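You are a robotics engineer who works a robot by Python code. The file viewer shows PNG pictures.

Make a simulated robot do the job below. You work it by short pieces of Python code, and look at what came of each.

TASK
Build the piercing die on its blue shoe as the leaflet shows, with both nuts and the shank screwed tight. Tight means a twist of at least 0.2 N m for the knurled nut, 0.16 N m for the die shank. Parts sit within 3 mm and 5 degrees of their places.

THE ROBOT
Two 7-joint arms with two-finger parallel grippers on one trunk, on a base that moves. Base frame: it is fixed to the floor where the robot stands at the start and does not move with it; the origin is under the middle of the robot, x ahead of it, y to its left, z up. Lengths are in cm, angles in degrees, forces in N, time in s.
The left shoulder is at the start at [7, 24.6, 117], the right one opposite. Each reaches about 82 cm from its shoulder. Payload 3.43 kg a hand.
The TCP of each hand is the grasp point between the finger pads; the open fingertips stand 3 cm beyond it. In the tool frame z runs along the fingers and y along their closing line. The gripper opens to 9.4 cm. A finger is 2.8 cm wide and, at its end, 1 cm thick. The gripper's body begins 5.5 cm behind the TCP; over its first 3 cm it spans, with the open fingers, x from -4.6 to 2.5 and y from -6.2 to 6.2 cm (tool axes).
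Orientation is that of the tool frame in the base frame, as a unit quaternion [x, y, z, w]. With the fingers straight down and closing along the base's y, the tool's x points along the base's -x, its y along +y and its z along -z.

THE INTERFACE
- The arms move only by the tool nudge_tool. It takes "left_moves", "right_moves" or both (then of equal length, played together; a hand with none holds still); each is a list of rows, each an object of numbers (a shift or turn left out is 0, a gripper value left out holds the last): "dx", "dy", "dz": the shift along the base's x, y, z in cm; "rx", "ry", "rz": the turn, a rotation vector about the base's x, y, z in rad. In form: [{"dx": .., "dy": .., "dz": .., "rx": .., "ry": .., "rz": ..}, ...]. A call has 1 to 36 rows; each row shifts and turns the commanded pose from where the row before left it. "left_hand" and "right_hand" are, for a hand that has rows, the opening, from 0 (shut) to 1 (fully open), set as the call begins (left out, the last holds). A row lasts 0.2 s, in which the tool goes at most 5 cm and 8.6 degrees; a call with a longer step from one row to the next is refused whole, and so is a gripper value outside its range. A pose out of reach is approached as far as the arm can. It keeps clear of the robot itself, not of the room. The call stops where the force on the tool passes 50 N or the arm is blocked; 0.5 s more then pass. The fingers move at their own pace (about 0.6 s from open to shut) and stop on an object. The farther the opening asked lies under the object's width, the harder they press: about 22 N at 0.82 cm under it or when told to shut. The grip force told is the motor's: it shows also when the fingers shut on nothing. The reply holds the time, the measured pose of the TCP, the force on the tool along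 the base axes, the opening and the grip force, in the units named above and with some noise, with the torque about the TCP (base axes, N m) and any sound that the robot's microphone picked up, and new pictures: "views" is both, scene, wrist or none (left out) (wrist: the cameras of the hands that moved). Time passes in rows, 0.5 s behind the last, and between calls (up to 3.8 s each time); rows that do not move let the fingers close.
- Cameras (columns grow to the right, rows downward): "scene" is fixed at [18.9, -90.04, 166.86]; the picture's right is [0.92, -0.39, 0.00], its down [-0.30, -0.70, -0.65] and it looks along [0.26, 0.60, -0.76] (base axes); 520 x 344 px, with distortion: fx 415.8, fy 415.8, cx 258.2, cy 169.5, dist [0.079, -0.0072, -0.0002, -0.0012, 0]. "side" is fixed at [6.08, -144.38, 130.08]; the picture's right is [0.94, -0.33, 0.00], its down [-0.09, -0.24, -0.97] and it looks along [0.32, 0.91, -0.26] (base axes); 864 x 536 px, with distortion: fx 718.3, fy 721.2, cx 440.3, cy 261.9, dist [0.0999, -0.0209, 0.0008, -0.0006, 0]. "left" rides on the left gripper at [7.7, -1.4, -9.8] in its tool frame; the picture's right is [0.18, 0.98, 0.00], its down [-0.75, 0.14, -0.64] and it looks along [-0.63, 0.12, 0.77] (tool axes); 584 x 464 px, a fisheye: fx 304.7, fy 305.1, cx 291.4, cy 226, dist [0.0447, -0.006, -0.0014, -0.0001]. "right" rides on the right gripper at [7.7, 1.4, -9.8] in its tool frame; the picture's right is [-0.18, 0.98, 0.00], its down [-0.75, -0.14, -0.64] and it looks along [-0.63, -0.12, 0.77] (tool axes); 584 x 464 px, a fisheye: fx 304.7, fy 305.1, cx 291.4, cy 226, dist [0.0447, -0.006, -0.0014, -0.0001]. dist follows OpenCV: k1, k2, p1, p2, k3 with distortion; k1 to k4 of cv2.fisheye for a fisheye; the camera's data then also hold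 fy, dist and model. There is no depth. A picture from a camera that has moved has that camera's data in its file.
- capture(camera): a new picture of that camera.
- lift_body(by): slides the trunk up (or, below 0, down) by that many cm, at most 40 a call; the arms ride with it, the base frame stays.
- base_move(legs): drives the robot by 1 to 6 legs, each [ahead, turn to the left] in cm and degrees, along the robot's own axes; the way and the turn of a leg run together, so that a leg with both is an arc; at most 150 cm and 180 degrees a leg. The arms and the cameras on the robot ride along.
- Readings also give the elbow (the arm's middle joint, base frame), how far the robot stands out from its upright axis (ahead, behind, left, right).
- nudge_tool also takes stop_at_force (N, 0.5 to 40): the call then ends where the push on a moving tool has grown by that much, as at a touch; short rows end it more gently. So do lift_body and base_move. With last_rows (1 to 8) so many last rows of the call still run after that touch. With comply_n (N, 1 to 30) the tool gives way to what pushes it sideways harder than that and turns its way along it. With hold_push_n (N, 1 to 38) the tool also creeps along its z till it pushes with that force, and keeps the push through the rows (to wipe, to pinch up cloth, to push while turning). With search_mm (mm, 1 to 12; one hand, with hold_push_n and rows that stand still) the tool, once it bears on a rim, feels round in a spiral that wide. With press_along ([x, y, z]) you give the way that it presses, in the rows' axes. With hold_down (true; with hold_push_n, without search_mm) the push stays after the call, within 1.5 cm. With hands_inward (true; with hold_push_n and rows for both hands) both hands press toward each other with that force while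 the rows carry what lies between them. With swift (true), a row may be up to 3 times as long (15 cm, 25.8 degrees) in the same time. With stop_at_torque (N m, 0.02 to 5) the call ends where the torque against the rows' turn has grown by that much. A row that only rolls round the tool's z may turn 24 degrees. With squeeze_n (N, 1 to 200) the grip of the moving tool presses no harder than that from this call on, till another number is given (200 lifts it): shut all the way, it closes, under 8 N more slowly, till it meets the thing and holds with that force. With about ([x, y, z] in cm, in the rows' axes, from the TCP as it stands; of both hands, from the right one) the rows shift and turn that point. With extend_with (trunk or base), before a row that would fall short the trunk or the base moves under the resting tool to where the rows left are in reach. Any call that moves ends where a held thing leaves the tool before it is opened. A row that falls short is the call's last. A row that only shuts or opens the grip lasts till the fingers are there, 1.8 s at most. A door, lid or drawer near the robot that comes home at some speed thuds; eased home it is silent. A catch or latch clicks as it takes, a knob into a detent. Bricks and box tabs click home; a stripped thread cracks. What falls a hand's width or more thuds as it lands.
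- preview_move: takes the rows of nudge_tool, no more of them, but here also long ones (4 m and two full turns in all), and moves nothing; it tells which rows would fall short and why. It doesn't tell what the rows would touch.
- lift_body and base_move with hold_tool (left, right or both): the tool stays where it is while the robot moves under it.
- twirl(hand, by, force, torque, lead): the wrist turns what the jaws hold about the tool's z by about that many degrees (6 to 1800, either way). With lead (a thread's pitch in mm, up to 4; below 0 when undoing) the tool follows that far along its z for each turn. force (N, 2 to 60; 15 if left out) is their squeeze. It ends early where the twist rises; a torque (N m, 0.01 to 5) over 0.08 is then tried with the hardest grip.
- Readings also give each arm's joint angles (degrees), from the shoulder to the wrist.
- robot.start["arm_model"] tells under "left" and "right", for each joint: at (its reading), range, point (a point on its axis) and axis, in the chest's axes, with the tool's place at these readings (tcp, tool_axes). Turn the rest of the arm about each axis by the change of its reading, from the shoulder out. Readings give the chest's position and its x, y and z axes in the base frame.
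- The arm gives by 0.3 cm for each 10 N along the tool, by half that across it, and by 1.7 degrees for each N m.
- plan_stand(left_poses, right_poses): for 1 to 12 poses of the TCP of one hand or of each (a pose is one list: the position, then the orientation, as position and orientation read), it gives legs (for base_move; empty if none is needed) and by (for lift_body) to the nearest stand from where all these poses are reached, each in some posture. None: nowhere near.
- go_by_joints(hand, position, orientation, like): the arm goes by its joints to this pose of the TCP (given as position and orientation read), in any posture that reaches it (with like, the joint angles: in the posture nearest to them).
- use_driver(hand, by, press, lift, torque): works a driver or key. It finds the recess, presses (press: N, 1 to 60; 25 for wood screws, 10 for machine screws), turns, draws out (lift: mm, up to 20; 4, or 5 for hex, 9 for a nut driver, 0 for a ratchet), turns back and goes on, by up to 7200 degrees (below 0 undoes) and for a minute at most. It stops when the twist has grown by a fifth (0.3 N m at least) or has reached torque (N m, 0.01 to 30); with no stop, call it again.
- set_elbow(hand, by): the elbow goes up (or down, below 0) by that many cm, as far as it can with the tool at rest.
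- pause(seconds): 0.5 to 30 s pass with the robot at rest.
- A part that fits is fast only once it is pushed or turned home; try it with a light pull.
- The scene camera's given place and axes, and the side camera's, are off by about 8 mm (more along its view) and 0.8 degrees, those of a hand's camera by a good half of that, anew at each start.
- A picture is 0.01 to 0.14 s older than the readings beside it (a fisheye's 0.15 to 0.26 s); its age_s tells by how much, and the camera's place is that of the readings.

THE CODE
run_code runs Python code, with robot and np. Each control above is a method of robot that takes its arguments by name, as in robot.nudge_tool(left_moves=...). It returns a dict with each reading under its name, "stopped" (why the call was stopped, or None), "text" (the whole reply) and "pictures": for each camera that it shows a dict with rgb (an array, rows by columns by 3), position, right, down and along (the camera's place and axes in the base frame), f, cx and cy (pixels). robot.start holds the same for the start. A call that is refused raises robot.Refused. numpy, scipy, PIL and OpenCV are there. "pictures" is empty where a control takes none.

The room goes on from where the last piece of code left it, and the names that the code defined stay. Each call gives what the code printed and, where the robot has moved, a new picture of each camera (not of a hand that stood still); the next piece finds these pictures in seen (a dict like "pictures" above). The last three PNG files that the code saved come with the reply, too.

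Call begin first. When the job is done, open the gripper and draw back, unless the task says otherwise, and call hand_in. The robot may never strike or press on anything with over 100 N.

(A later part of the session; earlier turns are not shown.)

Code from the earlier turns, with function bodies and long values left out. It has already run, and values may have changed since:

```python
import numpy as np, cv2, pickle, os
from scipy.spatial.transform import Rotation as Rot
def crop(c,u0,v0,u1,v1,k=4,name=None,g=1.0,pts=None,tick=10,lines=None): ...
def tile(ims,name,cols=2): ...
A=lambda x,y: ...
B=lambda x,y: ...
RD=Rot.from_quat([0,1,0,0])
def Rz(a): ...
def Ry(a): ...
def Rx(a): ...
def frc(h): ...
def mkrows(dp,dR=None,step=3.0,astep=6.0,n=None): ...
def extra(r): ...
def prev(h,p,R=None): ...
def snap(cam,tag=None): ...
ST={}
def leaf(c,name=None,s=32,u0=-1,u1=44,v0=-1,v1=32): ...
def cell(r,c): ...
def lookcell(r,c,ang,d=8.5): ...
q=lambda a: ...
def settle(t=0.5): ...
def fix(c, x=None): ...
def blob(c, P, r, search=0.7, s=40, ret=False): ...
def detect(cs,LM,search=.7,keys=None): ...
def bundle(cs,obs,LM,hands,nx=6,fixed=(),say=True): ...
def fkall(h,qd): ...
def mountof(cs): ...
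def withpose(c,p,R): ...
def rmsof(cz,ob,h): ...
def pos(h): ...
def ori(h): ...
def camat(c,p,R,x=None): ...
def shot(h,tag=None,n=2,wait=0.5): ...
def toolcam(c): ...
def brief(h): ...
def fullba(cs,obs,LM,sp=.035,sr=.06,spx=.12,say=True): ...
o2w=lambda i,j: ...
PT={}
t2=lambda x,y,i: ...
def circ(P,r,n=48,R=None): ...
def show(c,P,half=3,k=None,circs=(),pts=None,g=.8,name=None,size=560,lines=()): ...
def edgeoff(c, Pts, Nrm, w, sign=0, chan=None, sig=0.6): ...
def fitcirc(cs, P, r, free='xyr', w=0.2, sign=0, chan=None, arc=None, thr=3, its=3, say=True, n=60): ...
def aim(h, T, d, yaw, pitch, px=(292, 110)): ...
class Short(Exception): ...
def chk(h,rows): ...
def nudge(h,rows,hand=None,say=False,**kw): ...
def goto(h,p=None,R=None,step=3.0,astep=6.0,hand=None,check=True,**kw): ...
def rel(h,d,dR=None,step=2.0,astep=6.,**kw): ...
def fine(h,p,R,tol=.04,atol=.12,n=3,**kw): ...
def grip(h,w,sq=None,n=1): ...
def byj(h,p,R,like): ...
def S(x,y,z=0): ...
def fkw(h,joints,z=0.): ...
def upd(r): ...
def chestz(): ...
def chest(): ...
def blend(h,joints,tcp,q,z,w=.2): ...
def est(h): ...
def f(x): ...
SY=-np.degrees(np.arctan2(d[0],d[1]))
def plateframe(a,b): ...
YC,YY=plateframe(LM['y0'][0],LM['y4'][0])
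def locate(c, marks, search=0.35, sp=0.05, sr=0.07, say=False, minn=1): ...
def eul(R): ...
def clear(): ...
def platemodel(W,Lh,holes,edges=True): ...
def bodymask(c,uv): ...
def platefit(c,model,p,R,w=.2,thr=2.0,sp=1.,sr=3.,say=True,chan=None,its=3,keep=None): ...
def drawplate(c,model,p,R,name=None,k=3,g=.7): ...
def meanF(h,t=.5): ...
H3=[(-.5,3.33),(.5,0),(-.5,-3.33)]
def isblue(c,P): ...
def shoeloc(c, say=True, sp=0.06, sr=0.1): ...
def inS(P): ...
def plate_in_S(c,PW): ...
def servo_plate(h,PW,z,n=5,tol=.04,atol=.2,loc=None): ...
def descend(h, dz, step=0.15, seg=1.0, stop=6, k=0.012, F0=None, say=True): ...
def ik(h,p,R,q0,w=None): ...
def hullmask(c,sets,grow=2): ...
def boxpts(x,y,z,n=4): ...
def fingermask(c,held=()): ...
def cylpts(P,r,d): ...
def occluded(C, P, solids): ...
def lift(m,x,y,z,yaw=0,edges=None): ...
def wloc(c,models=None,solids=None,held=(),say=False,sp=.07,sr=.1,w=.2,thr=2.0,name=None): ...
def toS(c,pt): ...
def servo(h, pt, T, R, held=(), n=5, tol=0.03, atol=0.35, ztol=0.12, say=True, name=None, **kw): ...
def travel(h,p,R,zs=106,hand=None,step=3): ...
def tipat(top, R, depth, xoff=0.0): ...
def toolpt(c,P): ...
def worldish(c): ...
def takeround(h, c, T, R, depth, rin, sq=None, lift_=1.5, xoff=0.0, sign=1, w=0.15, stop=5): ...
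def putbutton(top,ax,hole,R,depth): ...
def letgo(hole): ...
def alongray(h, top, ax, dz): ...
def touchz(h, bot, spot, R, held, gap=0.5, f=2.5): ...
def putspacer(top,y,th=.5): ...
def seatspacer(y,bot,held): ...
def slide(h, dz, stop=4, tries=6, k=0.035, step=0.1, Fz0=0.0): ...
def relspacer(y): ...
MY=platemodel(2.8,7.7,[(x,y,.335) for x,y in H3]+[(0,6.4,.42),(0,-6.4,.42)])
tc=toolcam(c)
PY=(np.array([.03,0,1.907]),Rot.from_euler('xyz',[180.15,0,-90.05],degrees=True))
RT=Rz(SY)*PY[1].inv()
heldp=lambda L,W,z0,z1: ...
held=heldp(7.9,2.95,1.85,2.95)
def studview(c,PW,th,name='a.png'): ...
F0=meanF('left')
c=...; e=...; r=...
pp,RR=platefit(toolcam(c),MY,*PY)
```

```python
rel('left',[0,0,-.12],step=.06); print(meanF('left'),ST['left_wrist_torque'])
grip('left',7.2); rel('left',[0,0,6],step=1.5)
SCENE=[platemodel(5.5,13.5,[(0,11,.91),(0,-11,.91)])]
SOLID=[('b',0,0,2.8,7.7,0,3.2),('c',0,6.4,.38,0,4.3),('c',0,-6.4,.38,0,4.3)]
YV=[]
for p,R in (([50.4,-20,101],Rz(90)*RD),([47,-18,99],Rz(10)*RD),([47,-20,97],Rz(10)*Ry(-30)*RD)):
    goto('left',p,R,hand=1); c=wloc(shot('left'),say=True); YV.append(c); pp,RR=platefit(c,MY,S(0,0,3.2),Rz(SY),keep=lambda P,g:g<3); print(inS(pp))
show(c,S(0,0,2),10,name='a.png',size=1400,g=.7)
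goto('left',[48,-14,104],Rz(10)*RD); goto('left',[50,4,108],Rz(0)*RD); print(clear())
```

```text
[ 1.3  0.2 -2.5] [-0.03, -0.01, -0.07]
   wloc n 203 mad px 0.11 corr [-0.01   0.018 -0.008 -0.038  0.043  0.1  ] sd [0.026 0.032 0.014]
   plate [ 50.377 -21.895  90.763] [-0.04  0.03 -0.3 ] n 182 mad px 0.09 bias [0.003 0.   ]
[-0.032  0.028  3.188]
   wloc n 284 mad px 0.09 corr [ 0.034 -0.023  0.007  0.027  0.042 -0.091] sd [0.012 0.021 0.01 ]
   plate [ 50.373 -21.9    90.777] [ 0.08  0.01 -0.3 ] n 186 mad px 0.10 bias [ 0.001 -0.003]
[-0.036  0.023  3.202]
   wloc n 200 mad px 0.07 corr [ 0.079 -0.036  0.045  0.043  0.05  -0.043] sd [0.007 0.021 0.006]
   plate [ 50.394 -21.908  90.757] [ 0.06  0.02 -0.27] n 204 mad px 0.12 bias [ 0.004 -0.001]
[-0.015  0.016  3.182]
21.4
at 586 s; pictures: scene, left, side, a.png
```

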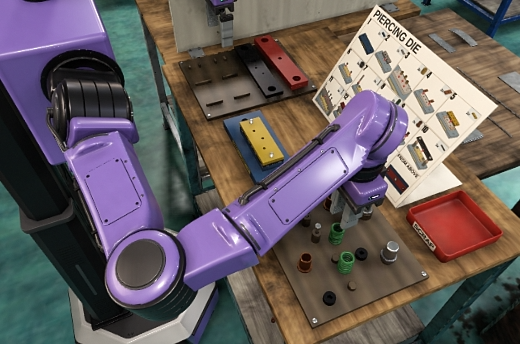

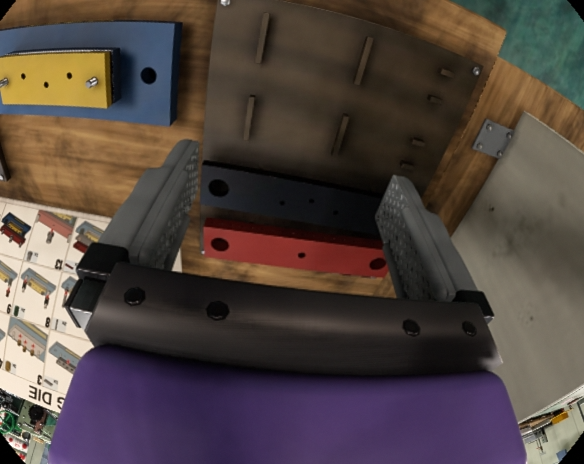

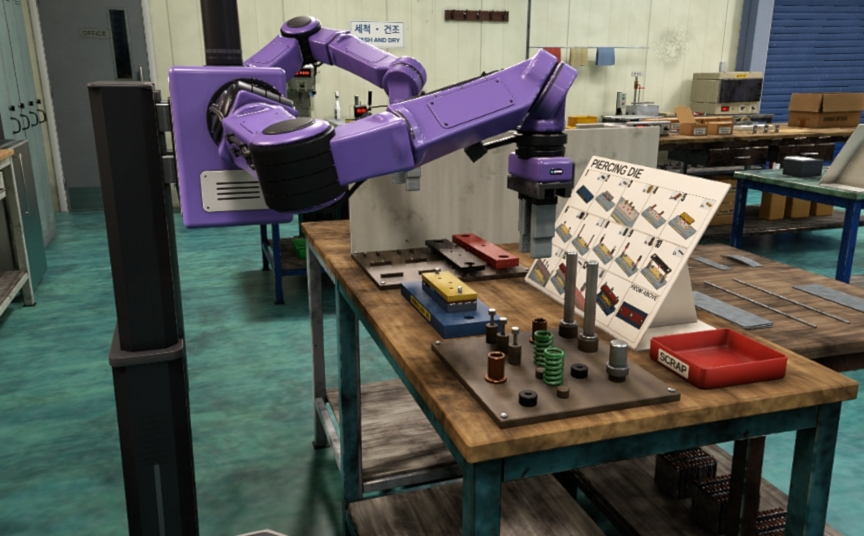

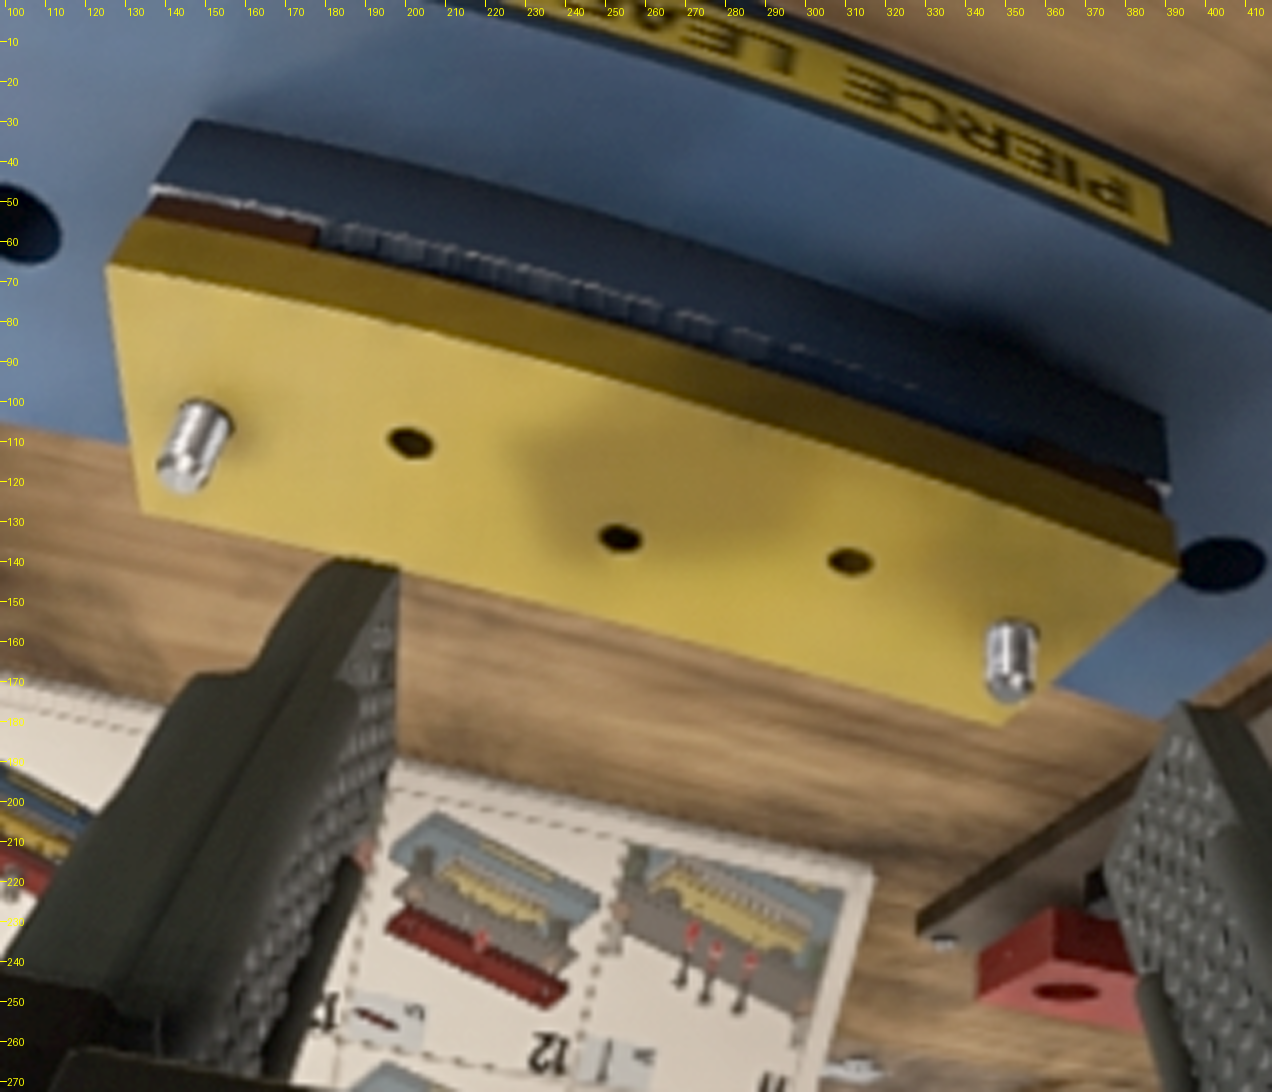

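```python
ypp=np.array([-.03,.022,3.19]); MY2=platemodel(2.8,7.7,[(x,y,.335) for x,y in H3])
SCENE=[platemodel(5.5,13.5,[(0,11,.91),(0,-11,.91)]),lift(MY2,ypp[0],ypp[1],3.19,.1)]
for y in (6.4,-6.4):
    x=fitcirc(YV,S(0,y,4.3),.31,'xyzr',.1,0,thr=1.5); print(inS(x[:3]))
T=PT['nut1'].copy(); T[2]=87.55
travel('right',tipat(T,RD,-5),Rz(90)*RD,hand=3.4/9.4); fine('right',tipat(T,RD,-1.5),Rz(90)*RD); ca=shot('right'); brief('right')
goto('right',tipat(T,RD,-4),None); goto('right',None,RD); fine('right',tipat(T,RD,-1.5),RD); c=shot('right'); brief('right')
x=fitcirc([ca,c],T,.46,'xyzr',.15,1,thr=1.); xo=fitcirc([ca,c],x[:3],1.2,'xyzr',.15,0,thr=1.,arc=(-80,80))
tile([show(k,x[:3],2,circs=[(x[:3],x[3]),(x[:3],1.2),(np.r_[x[:2],86.22],1.2)],size=600,g=.45) for k in (ca,c)],'a.png')
```

```text
circle [ 50.446 -15.538  91.911   0.28 ] n 158 mad 0.015
[-0.006  6.386  4.336]
   circle [ 50.364 -28.326  91.892   0.296] n 148 mad 0.009
[-0.001 -6.403  4.317]
right p [ 46.68  -63.881  92.016] e [ 0.26 -0.02 90.22] F [-0.9 -0.5  0.2] T [0.01, 0.04, 0.02] w 3.38 g 0.0 J [149.8, 113.6, 29.4, 102.9, -73.7, -112.2, -52.6] elb z 111.06 ch 121.3
right p [ 46.642 -63.905  92.057] e [-0.09 -0.07 -0.21] F [-0.9  0.   0.3] T [-0.01, 0.0, 0.03] w 3.38 g 0.1 J [138.5, 107.8, 35.7, 103.3, -72.0, -104.1, 35.7] elb z 113.86 ch 121.07
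   circle [ 46.703 -63.905  87.623   0.512] n 115 mad 0.009
   circle [ 46.697 -63.898  87.548   1.243] n 54 mad 0.008
at 605 s; pictures: scene, right, side, a.png
```

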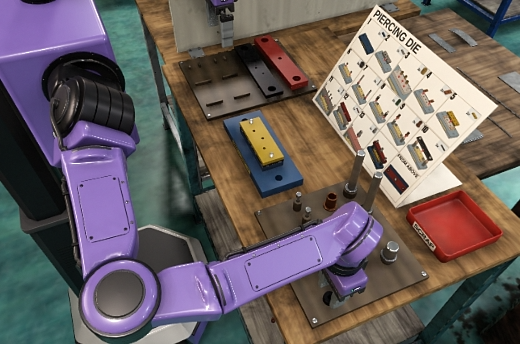

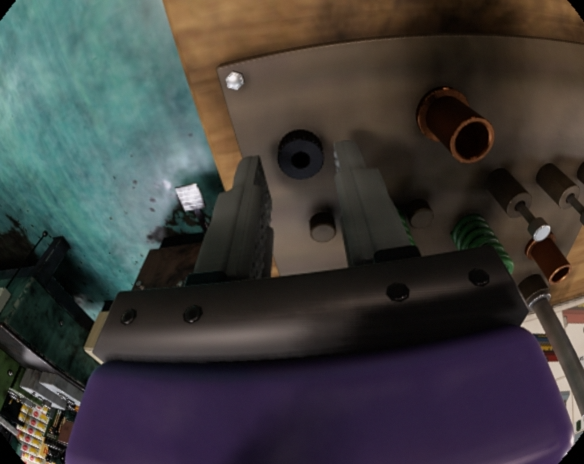

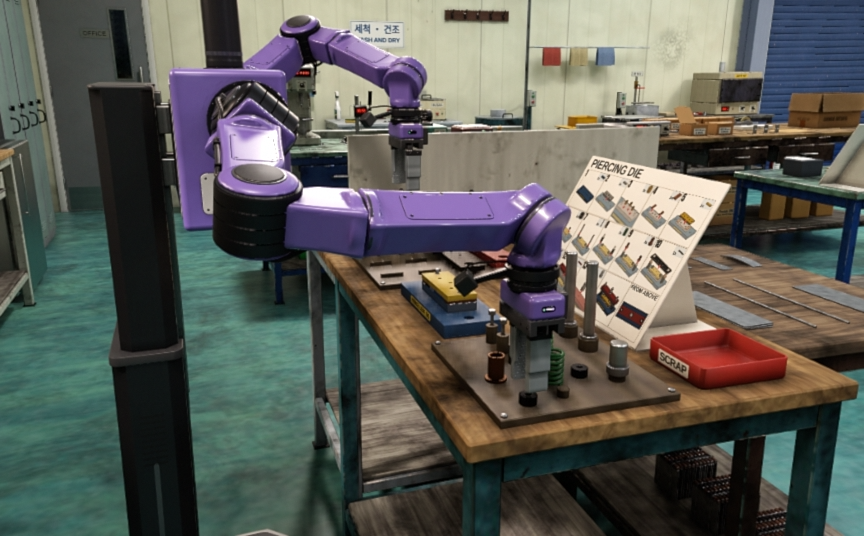

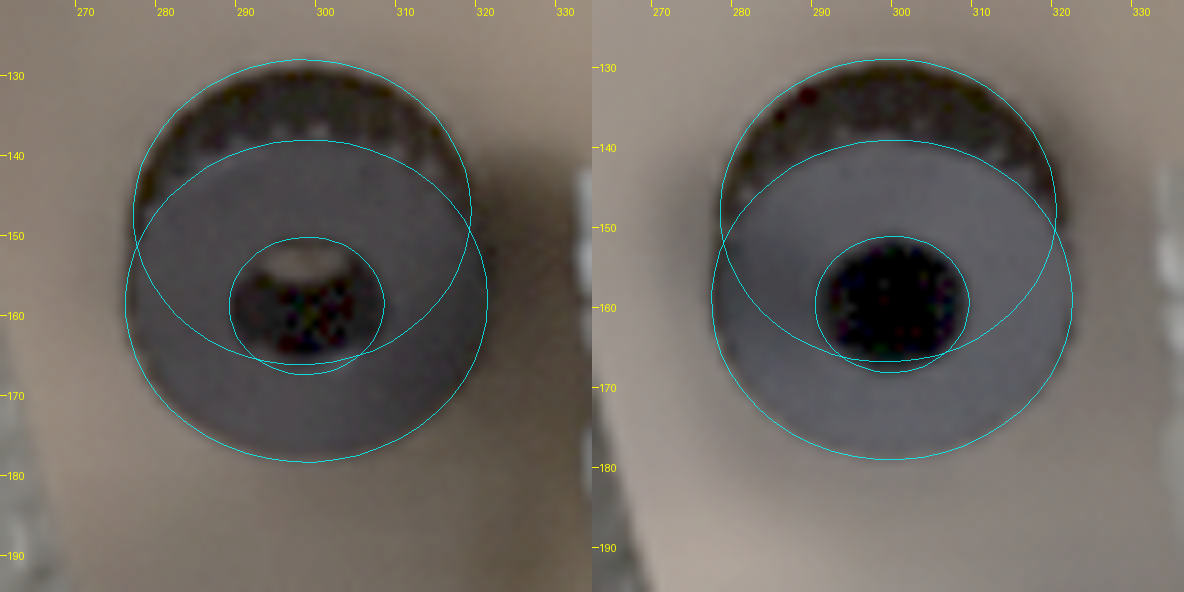

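```python
T=np.array([46.69,-63.9,87.56])
top,ax,k,x=takeround('right',c,T,RD,.85,.5)
xo=fitcirc([k],x[:3],1.22,'xyr',.15,0,thr=1.,arc=(-60,60))
show(k,x[:3],2,circs=[(x[:3],x[3]),(x[:3],1.2),(x[:3]-[0,0,1.3],1.2)],size=600,g=.45,name='a.png')
goto('right',[46.7,-62,99],None); goto('right',[48,-45,100],RD); upd(robot.set_elbow(hand='right',by=8)); brief('right')
goto('right',[50.4,-17,100],RD); brief('right')
```

```text
right p [ 46.654 -63.986  89.693] e [-0.11  0.06 -0.31] F [-0.3 -0.2 -0.2] T [0.0, 0.02, -0.03] w 2.34 g 21.5 J [138.8, 106.7, 31.2, 101.5, -74.7, -98.3, 33.2] elb z 114.41 ch 121.07
right p [ 46.652 -63.961  91.164] e [-0.08 -0.05 -0.31] F [ 1.1  0.2 -1.2] T [0.02, 0.0, 0.01] w 2.34 g 22.2 J [137.9, 107.2, 34.5, 102.6, -73.0, -101.5, 34.6] elb z 114.01 ch 121.07
   circle [ 0.062 -0.004 -2.167  0.519] n 51 mad 0.005
   top [-0.06  -0.002  2.167] axis [0.001 0.001 1.   ]
   circle [ 0.037  0.007 -2.167  1.223] n 20 mad 0.006
right p [ 48.019 -44.961 100.054] e [ 0.05 -0.2   0.18] F [ 0.7  0.2 -0.2] T [0.02, 0.03, 0.0] w 2.34 g 22.2 J [168.2, 72.6, 2.0, 126.5, -57.4, -85.0, 62.0] elb z 128.96 ch 121.19
right p [ 50.378 -16.965  99.997] e [ 0.31  0.25 -0.02] F [-1.  -0.3  0.7] T [-0.04, 0.05, -0.01] w 2.34 g 22.3 J [130.4, 20.0, 45.9, 115.2, -43.4, -62.4, 87.0] elb z 137.66 ch 121.24
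at 616 s; pictures: scene, right, side, a.png
```

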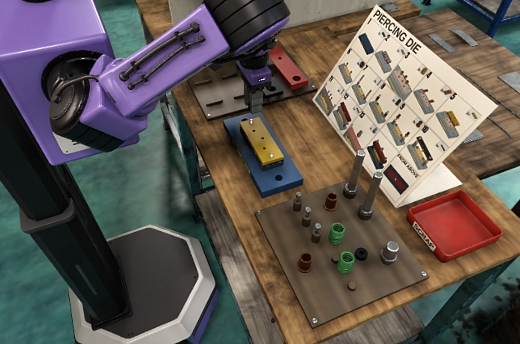

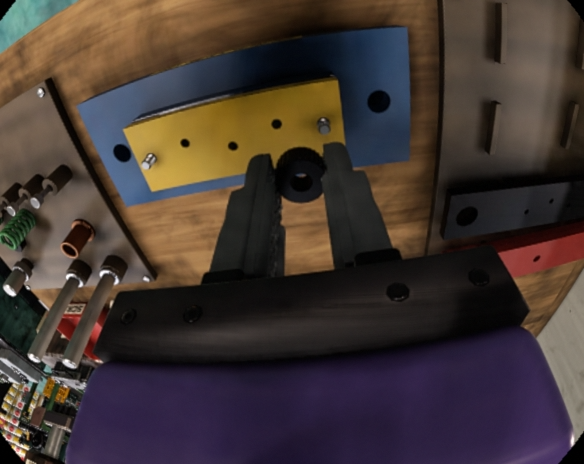

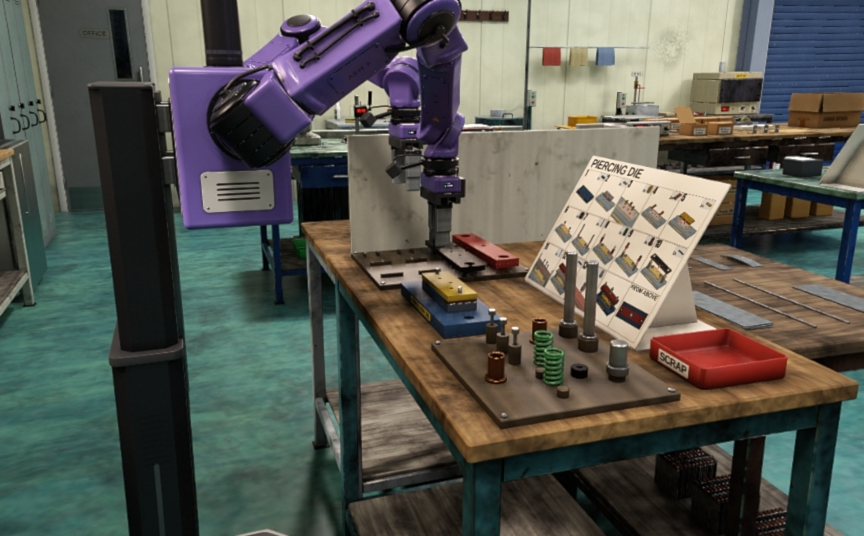

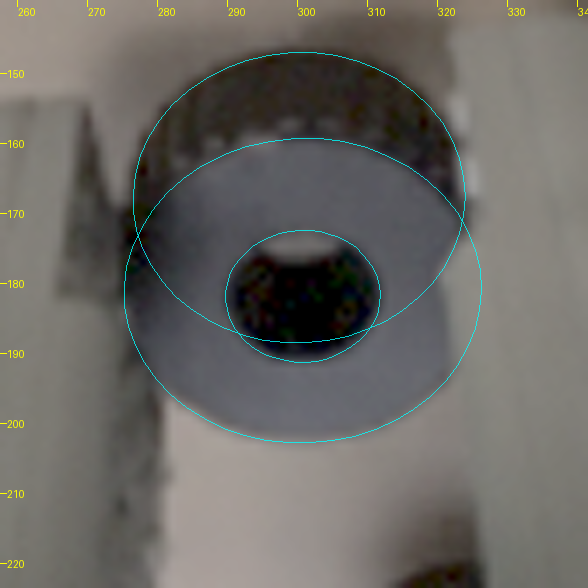

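```python
goto('left',[52,14,110],RD); print(clear())
top=np.array([-.04,0,2.17]); NH=1.28; bot=top+[0,0,NH]; held=[cylpts(top,1.3,[0,0,NH])]
RN=Rz(150)*RD
goto('right',S(0,6.4,11),RN); brief('right'); 
TS=np.array([0,6.4,4.32])
goto('right',S(*(TS+[0,0,.6]))-RN.apply(bot),RN,step=1)
c,e=servo('right',bot,TS+[0,0,.25],RN,held,tol=.03,atol=.3,name='b.png'); brief('right')
r=rel('right',[0,0,-1.4],step=.06,stop_at_force=2.5); print(meanF('right'),ST['right_wrist_torque'])
c=wloc(shot('right'),held=held); print(toS(c,bot)-TS,eul(c['R'])); print(r['text'][-450:])
Pt=c['p']+c['R'].apply(top); show(c,Pt,2,circs=[(Pt,.5),(S(*TS),.3)],name='a.png',size=600,g=.45)
```

```text
19.3
right p [ 50.356 -15.439  98.702] e [ -0.07  -0.26 149.8 ] F [ 0.2  0.3 -1.1] T [0.01, 0.01, -0.02] w 2.34 g 21.8 J [104.5, 30.3, 69.7, 113.3, -57.6, -87.1, -44.4] elb z 127.04 ch 121.34
   err [0.027 0.045 0.338] ang [ 0.15  0.19 -0.28] n 238 mad 0.10 corr [0.045 0.056 0.049]
   err [ 0.041 -0.027 -0.002] ang [0.12 0.19 0.25] n 236 mad 0.10 corr [ 0.028 -0.016  0.039]
   err [ 0.009  0.03  -0.011] ang [-0.04 -0.3  -0.31] n 241 mad 0.10 corr [0.06  0.012 0.083]
   err [ 0.008 -0.062  0.038] ang [-0.2   0.31  0.1 ] n 233 mad 0.10 corr [-0.003 -0.006  0.023]
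   err [-0.033  0.011 -0.041] ang [ 0.02 -0.11  0.04] n 237 mad 0.10 corr [ 0.019  0.017 -0.008]
   err [0.04  0.024 0.041] ang [ 0.03 -0.1   0.03] n 240 mad 0.10 corr [-0.001  0.034  0.004]
right p [ 50.533 -15.551  95.632] e [  0.05  -0.08 149.98] F [-0.2 -0.2  0.4] T [0.0, 0.03, -0.01] w 2.34 g 21.9 J [102.3, 29.4, 67.5, 112.3, -61.6, -84.1, -45.4] elb z 125.52 ch 120.82
   >> stopped in row 17 (right hand): the force on the tool changed by as much as was asked; the commanded pose now lies on the row's line, as far along as the tool got
[-0.5  0.9  1.1] [0.0, 0.07, -0.02]
[-0.038  0.027 -0.658] [  0.1   -0.13 149.97]
 turn about the tool's z of: [280.0, -140.0]
trunk travel left (down, up): [-79.1, 4.9]
robot x, y, heading: [9.15, -9.67, 0.2]
stands out: [50.0, 27.2, 55.4, 43.4]
chest position: [8.96, -9.93, 121.02]
chest axes: [[1.0, 0.0032, 0.0001], [-0.0032, 1.0, -0.0002], [-0.0001, 0.0002, 1.0]]
stopped in row 17 (right hand): the force on the tool changed by as much as was asked; the commanded pose now lies on the row's line, as far along as the tool got
at 638 s; pictures: scene, right, left, side, b.png, a.png
```

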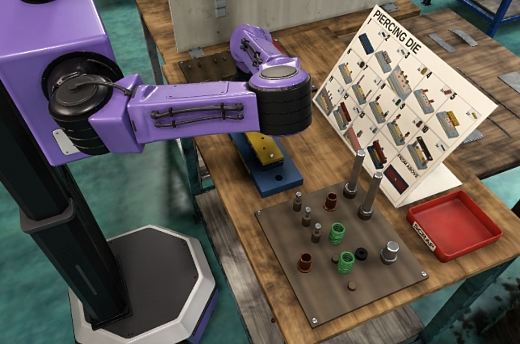

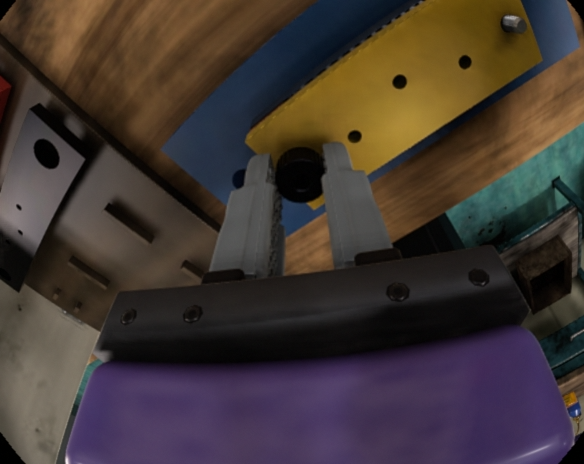

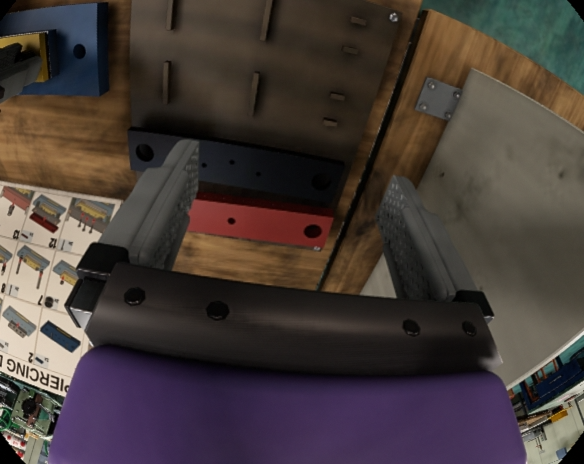

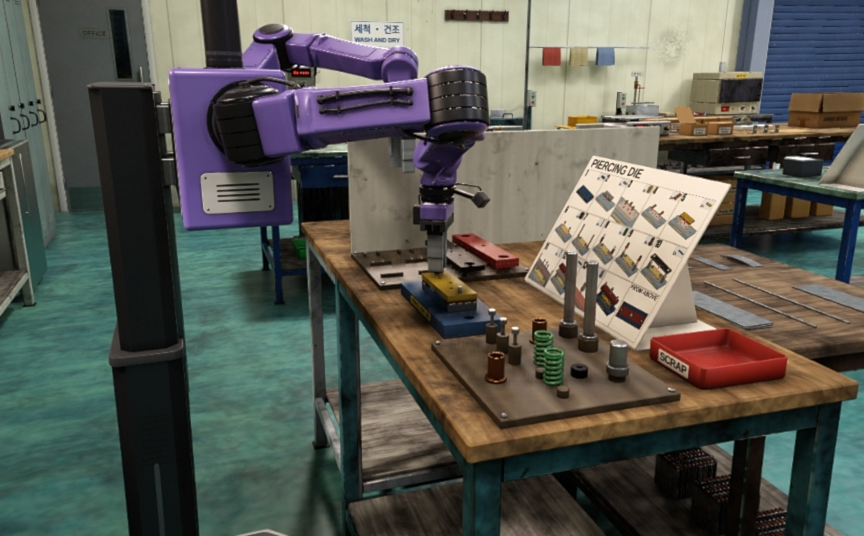

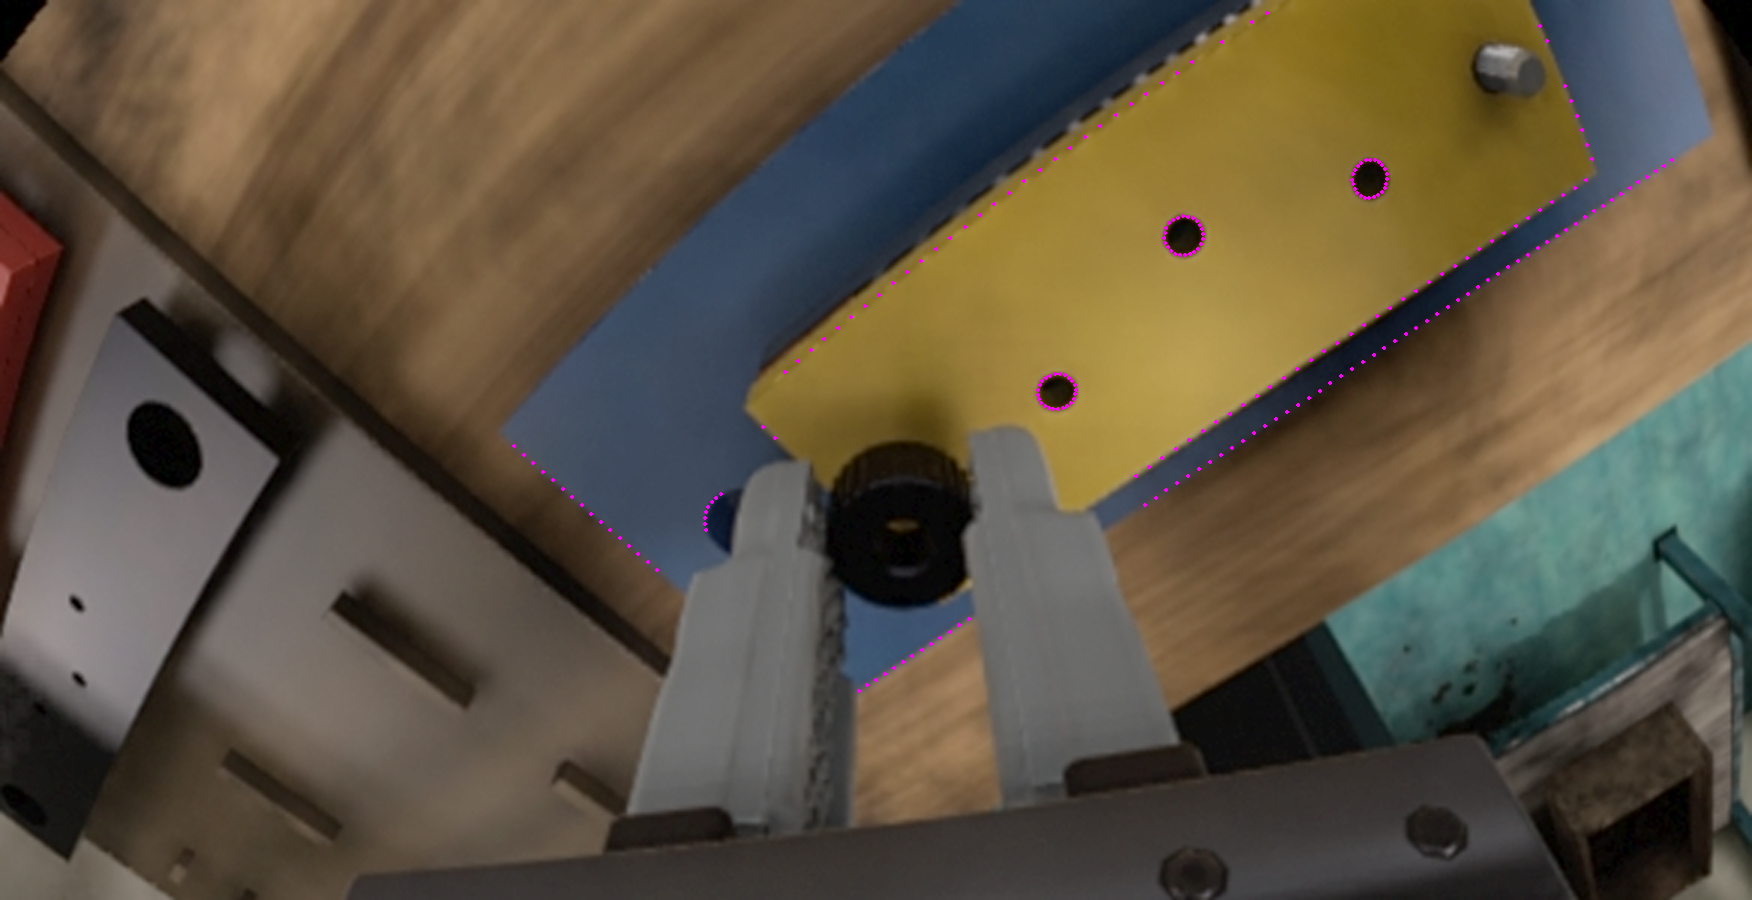

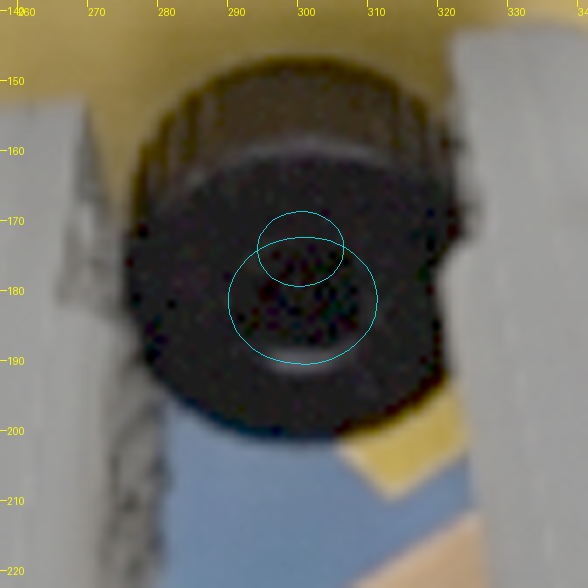

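```python
def turn(h,deg,push=3,tq=.15,per=10,about=None):
    n=int(np.ceil(abs(deg)/per)); rows=[{'rz':float(np.radians(-deg/n))}]*n; kw={}
    if push: kw['hold_push_n']=push
    if tq: kw['stop_at_torque']=tq
    if about is not None: kw['about']=[float(v) for v in about]
    return nudge(h,rows,**kw)
def nutstate(T=TS):
    c=wloc(shot('right'),held=held); e=toS(c,bot)-T; print('  bottom',e,'ang',eul(c['R']),'F',frc('right'),'T',ST['right_wrist_torque'],'J7',ST['right_joint angles'][6],'w',ST['right_width']); return c,e
for i in range(2):
    ab=ori('right').apply(top*[1,1,0])
    r=turn('right',100,about=ab); c,e=nutstate()
    if r['stopped']: break
```

```text
bottom [ 0.019  0.024 -0.667] ang [-0.01 -0.23 49.82] F [0.3 0.5 0.3] T [0.04, -0.01, -0.01] J7 45.2 w 2.34
  bottom [ 0.028 -0.042 -0.727] ang [  0.07  -0.32 -49.96] F [-0.5 -0.7 -0.2] T [0.0, -0.01, 0.03] J7 120.9 w 2.34
at 645 s; pictures: scene, right, side
```

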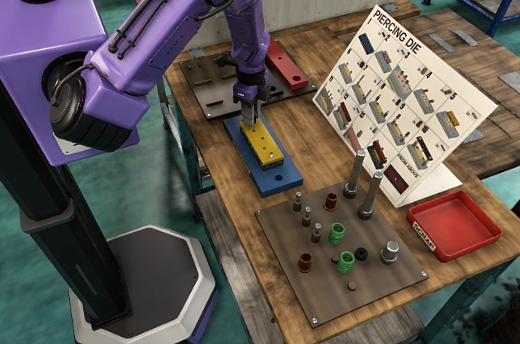

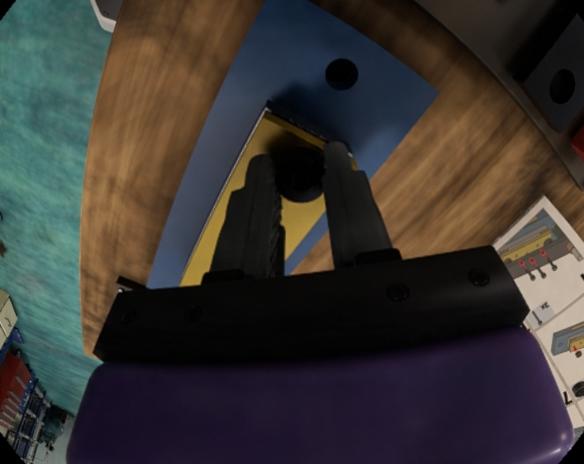

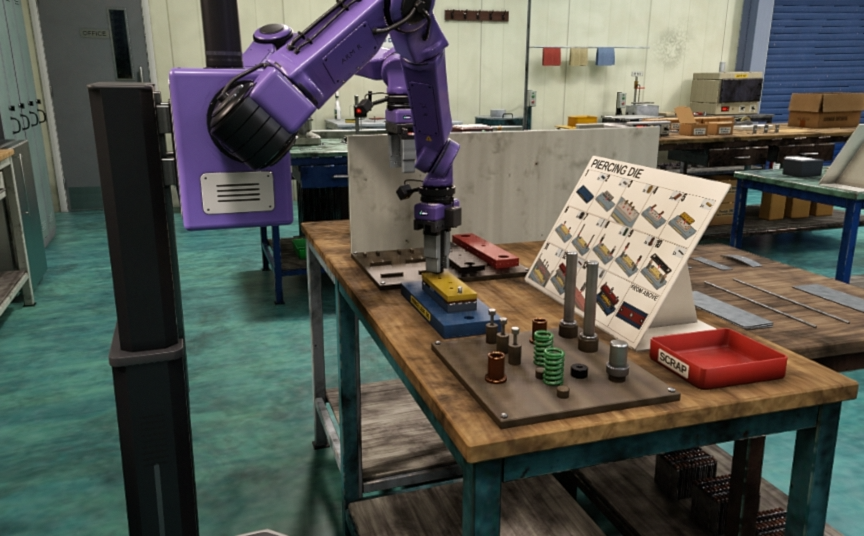

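```python
rel('right',[0,0,.15],step=.05); print(meanF('right')); c,e=nutstate()
rel('right',[0,0,-.15],step=.05); print(meanF('right')); c,e=nutstate()
```

```text
[-1.2  0.  -3.5]
  bottom [ 0.026 -0.043 -0.727] ang [  0.07  -0.31 -49.94] F [-1.2 -0.1 -3.4] T [0.02, 0.02, 0.02] J7 120.8 w 2.34
[-0.8 -0.5  0.2]
  bottom [ 0.029 -0.042 -0.731] ang [  0.06  -0.33 -49.94] F [-1.6 -1.3 -0.6] T [0.02, 0.0, 0.01] J7 120.8 w 2.34
at 648 s; pictures: scene, side
```

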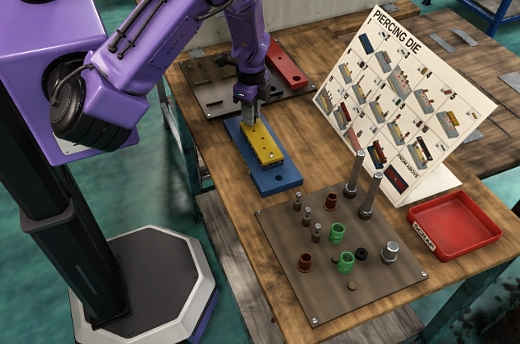

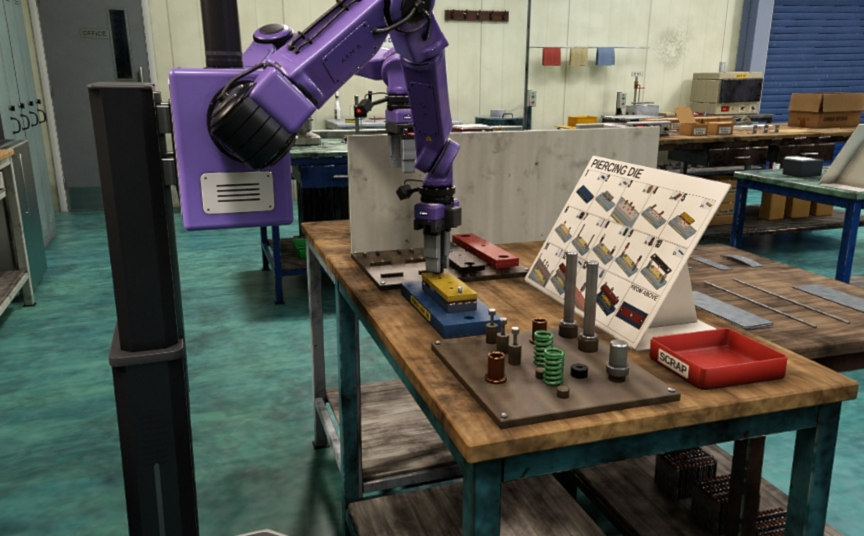

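```python
grip('right',3.3)
zt=toS(c,[0,0,3])[2]; print('tips z',zt)
RN=Rz(60)*RD
turn('right',-110,push=0,tq=0)
held=[cylpts([0,0,2.17],1.35,[0,0,NH])]
c,e=servo('right',[0,0,3],[0,6.4,zt],RN,held,tol=.035,atol=.3,n=4); brief('right')
r=upd(robot.twirl(hand='right',by=720,force=15,lead=1.25,torque=0.06)); print(extra(r)); brief('right')
c=wloc(shot('right'),held=held); print(toS(c,[0,0,3]),eul(c['R']))
def nutz(c,y,z0):
    # height of the nut's top, its axis being the stud's
    o=[]
    for r_,sg,arc in ((.5,1,None),(1.22,0,(-50,50))):
        P=S(0,y,z0); x=fitcirc([c],P,r_,'xy',.2,sg,thr=.8,arc=arc,say=False); v=x[:3]-c['position']; 
        t=np.dot((P-c['position'])[:2],v[:2])/np.dot(v[:2],v[:2]); Q=inS(c['position']+t*v); o.append(Q)
    print('   nut top',o); return o
o=nutz(c,6.4,4.62); show(c,S(*o[0]),2,circs=[(S(*o[0]),.5),(S(*o[0]),1.22),(S(0,6.4,3.19),1.2)],name='a.png',size=600,g=.45)
```

```text
tips z 4.038445976675433
   err [ 0.038  0.017 -0.061] ang [-0.13  0.06  0.09] n 242 mad 0.09 corr [0.009 0.016 0.086]
   err [-0.067 -0.007  0.057] ang [-0.15  0.08  0.15] n 241 mad 0.09 corr [0.017 0.012 0.045]
   err [ 0.008  0.026 -0.059] ang [-0.09  0.07  0.18] n 240 mad 0.09 corr [0.024 0.016 0.053]
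right p [ 50.433 -15.518  94.502] e [ 0.08 -0.2  59.88] F [0.5 0.3 0.6] T [-0.01, -0.01, -0.03] w 3.33 g 0.1 J [119.5, 18.1, 48.0, 112.1, -54.6, -61.0, 33.6] elb z 133.4 ch 121.01
fingers rolled: 720.0 | strokes: 6
right p [ 50.394 -15.519  94.213] e [ 0.05 -0.09 59.85] F [1.1 0.5 0.7] T [-0.02, -0.04, 0.02] w 3.47 g 0.1 J [121.9, 15.1, 44.8, 111.9, -52.6, -56.8, 31.1] elb z 134.31 ch 121.2
[-0.039  6.382  3.626] [-0.01 -0.03 59.8 ]
   nut top [array([0.014, 6.389, 4.768]), array([-0.001,  6.401,  4.681])]
at 703 s; pictures: scene, right, side, a.png
```

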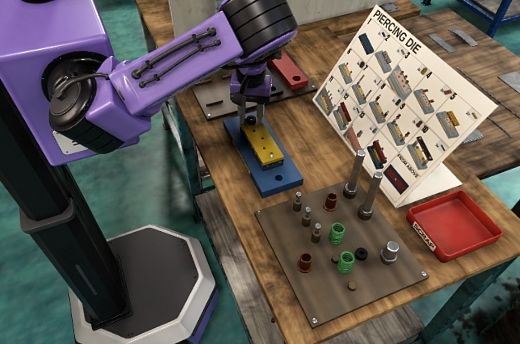

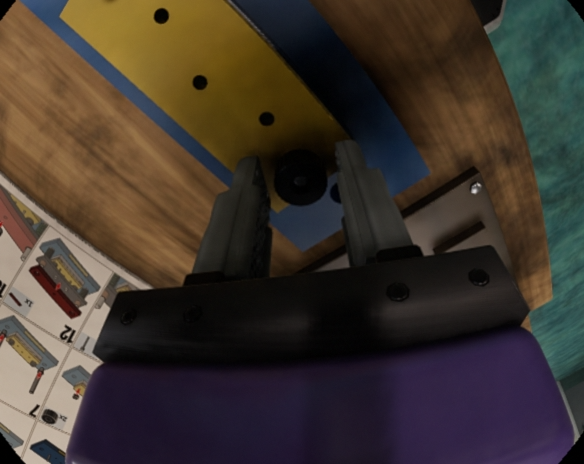

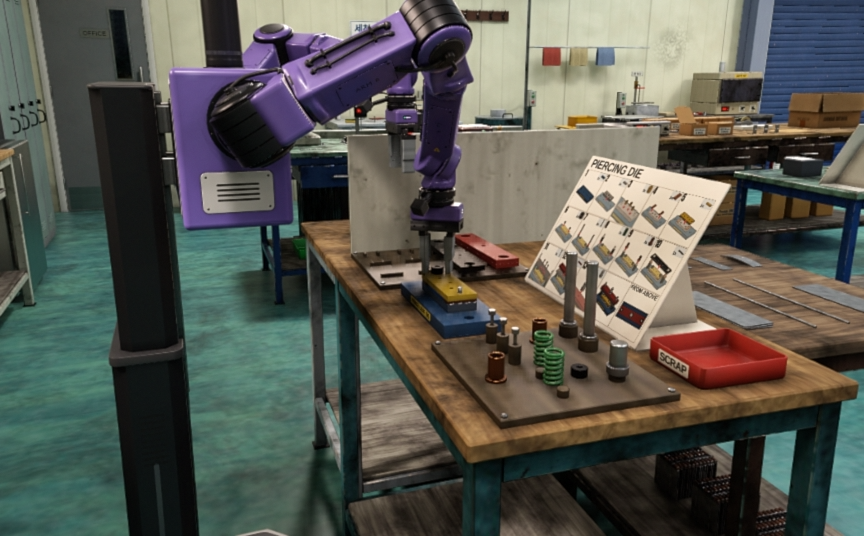

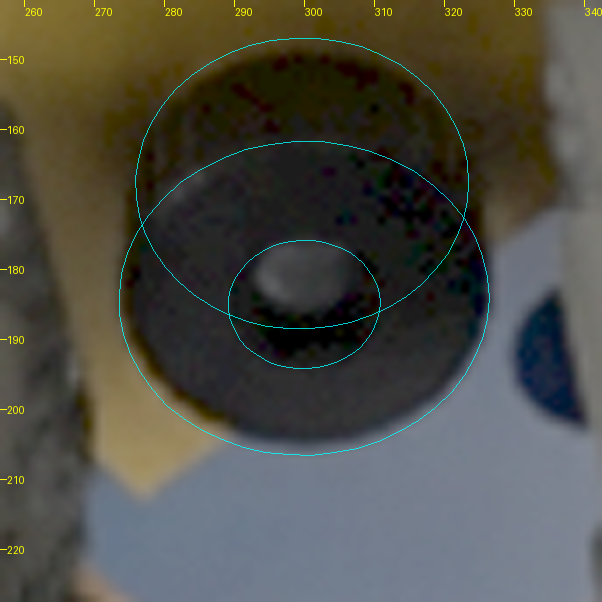

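```python
rel('right',[.03,.02,.2],step=.2)
r=upd(robot.twirl(hand='right',by=900,force=15,lead=1.25,torque=0.28)); print(extra(r)); brief('right')
c=wloc(shot('right'),held=held); print(toS(c,[0,0,3]),eul(c['R']))
o=nutz(c,6.4,4.5); show(c,S(*o[1]),2,circs=[(S(*o[1]),.5),(S(*o[1]),1.22),(S(0,6.4,3.19),1.2)],name='a.png',size=600,g=.45)
```

```text
fingers rolled: 717.0 | strokes: 7 | stopped: the twist at the wrist rose to the torque asked for
right p [ 50.401 -15.578  93.936] e [ 0.08  0.84 62.08] F [-0.1  0.2  0. ] T [0.0, -0.03, -0.01] w 3.49 g 0.1 J [124.2, 12.4, 42.6, 111.4, -48.9, -54.9, 26.2] elb z 135.09 ch 120.76
[-0.01   6.334  3.412] [ 0.04  0.9  62.02]
   nut top [array([-0.021,  6.415,  4.62 ]), array([0.002, 6.399, 4.513])]
at 761 s; pictures: scene, side, a.png
```

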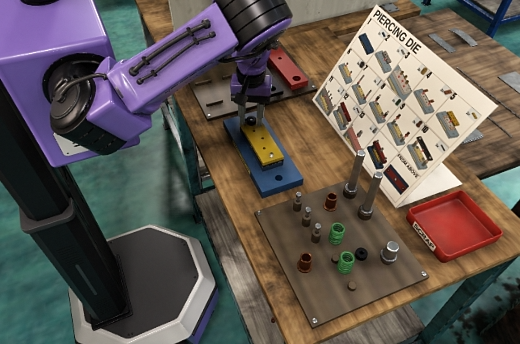

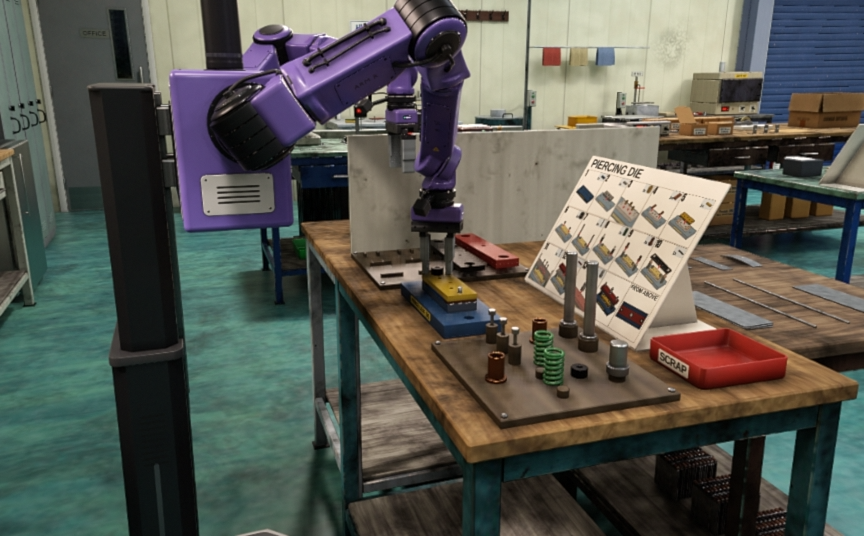

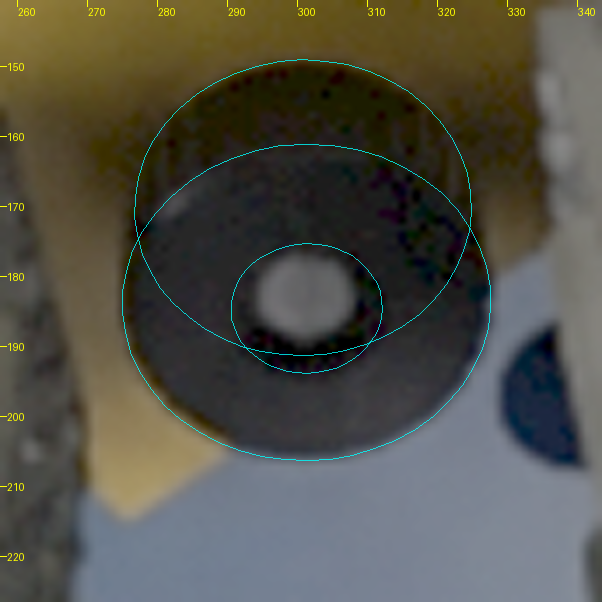

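```python
def meanT(h,n=3):
    o=[]
    for i in range(n): settle(.5); o.append(ST[h+'_wrist_torque'])
    return np.mean(o,0)
def tqtest(h,lim=.26,step=1.,maxdeg=14):
    T0=meanT(h,4); grip(h,0,200); print('grip',ST[h+'_width'],ST[h+'_finger_force'],'T0',T0,'T',meanT(h,2),'F',frc(h)); a=0; y0=eul(ori(h))[2]
    while a<maxdeg:
        nudge(h,[{'rz':float(np.radians(-step))}]); a+=step; T=meanT(h,2)-T0
        print('  cmd %.1f turned %.2f Tz %.3f'%(a,y0-eul(ori(h))[2],T[2]))
        if T[2]>lim:
            T=meanT(h,4)-T0; print('  held Tz %.3f'%T[2])
            if T[2]>lim-.01: break
    return T[2]
RN=Rz(60)*RD
c,e=servo('right',[0,0,3],[0,6.4,3.5],RN,held,tol=.04,atol=.35,n=3)
t=tqtest('right'); grip('right',3.4); brief('right')
```

```text
err [-0.011 -0.066 -0.086] ang [ 0.77 -0.45 -2.01] n 240 mad 0.09 corr [0.063 0.03  0.052]
   err [-0.069 -0.014  0.004] ang [-0.12 -0.08 -0.18] n 242 mad 0.08 corr [ 0.023 -0.022  0.007]
   err [ 0.086 -0.036  0.012] ang [-0.12 -0.04 -0.18] n 242 mad 0.08 corr [ 0.053 -0.013 -0.021]
   err [ 0.02   0.043 -0.003] ang [-0.12 -0.06 -0.18] n 244 mad 0.09 corr [ 0.025 -0.008  0.034]
grip 2.18 21.7 T0 [-0.012  0.005  0.013] T [ 0.01  -0.02   0.015] F [ 0.1 -1.2  0.2]
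  cmd 1.0 turned 0.80 Tz 0.147
  cmd 2.0 turned 1.77 Tz 0.142
  cmd 3.0 turned 2.65 Tz 0.157
  cmd 4.0 turned 3.89 Tz 0.138
  cmd 5.0 turned 4.58 Tz 0.172
  cmd 6.0 turned 5.87 Tz 0.162
  cmd 7.0 turned 6.64 Tz 0.172
  cmd 8.0 turned 7.96 Tz 0.172
  cmd 9.0 turned 8.62 Tz 0.162
  cmd 10.0 turned 9.64 Tz 0.152
  cmd 11.0 turned 10.66 Tz 0.177
  cmd 12.0 turned 11.60 Tz 0.158
  cmd 13.0 turned 12.93 Tz 0.157
  cmd 14.0 turned 13.79 Tz 0.177
right p [ 50.497 -15.465  94.032] e [-0.21 -0.14 46.37] F [ 0.2 -0.3  0.4] T [-0.04, 0.01, 0.02] w 3.4 g 0.0 J [126.6, 10.4, 40.5, 111.9, -47.3, -51.1, 39.6] elb z 136.29 ch 120.67
at 793 s; pictures: scene, right, side
```

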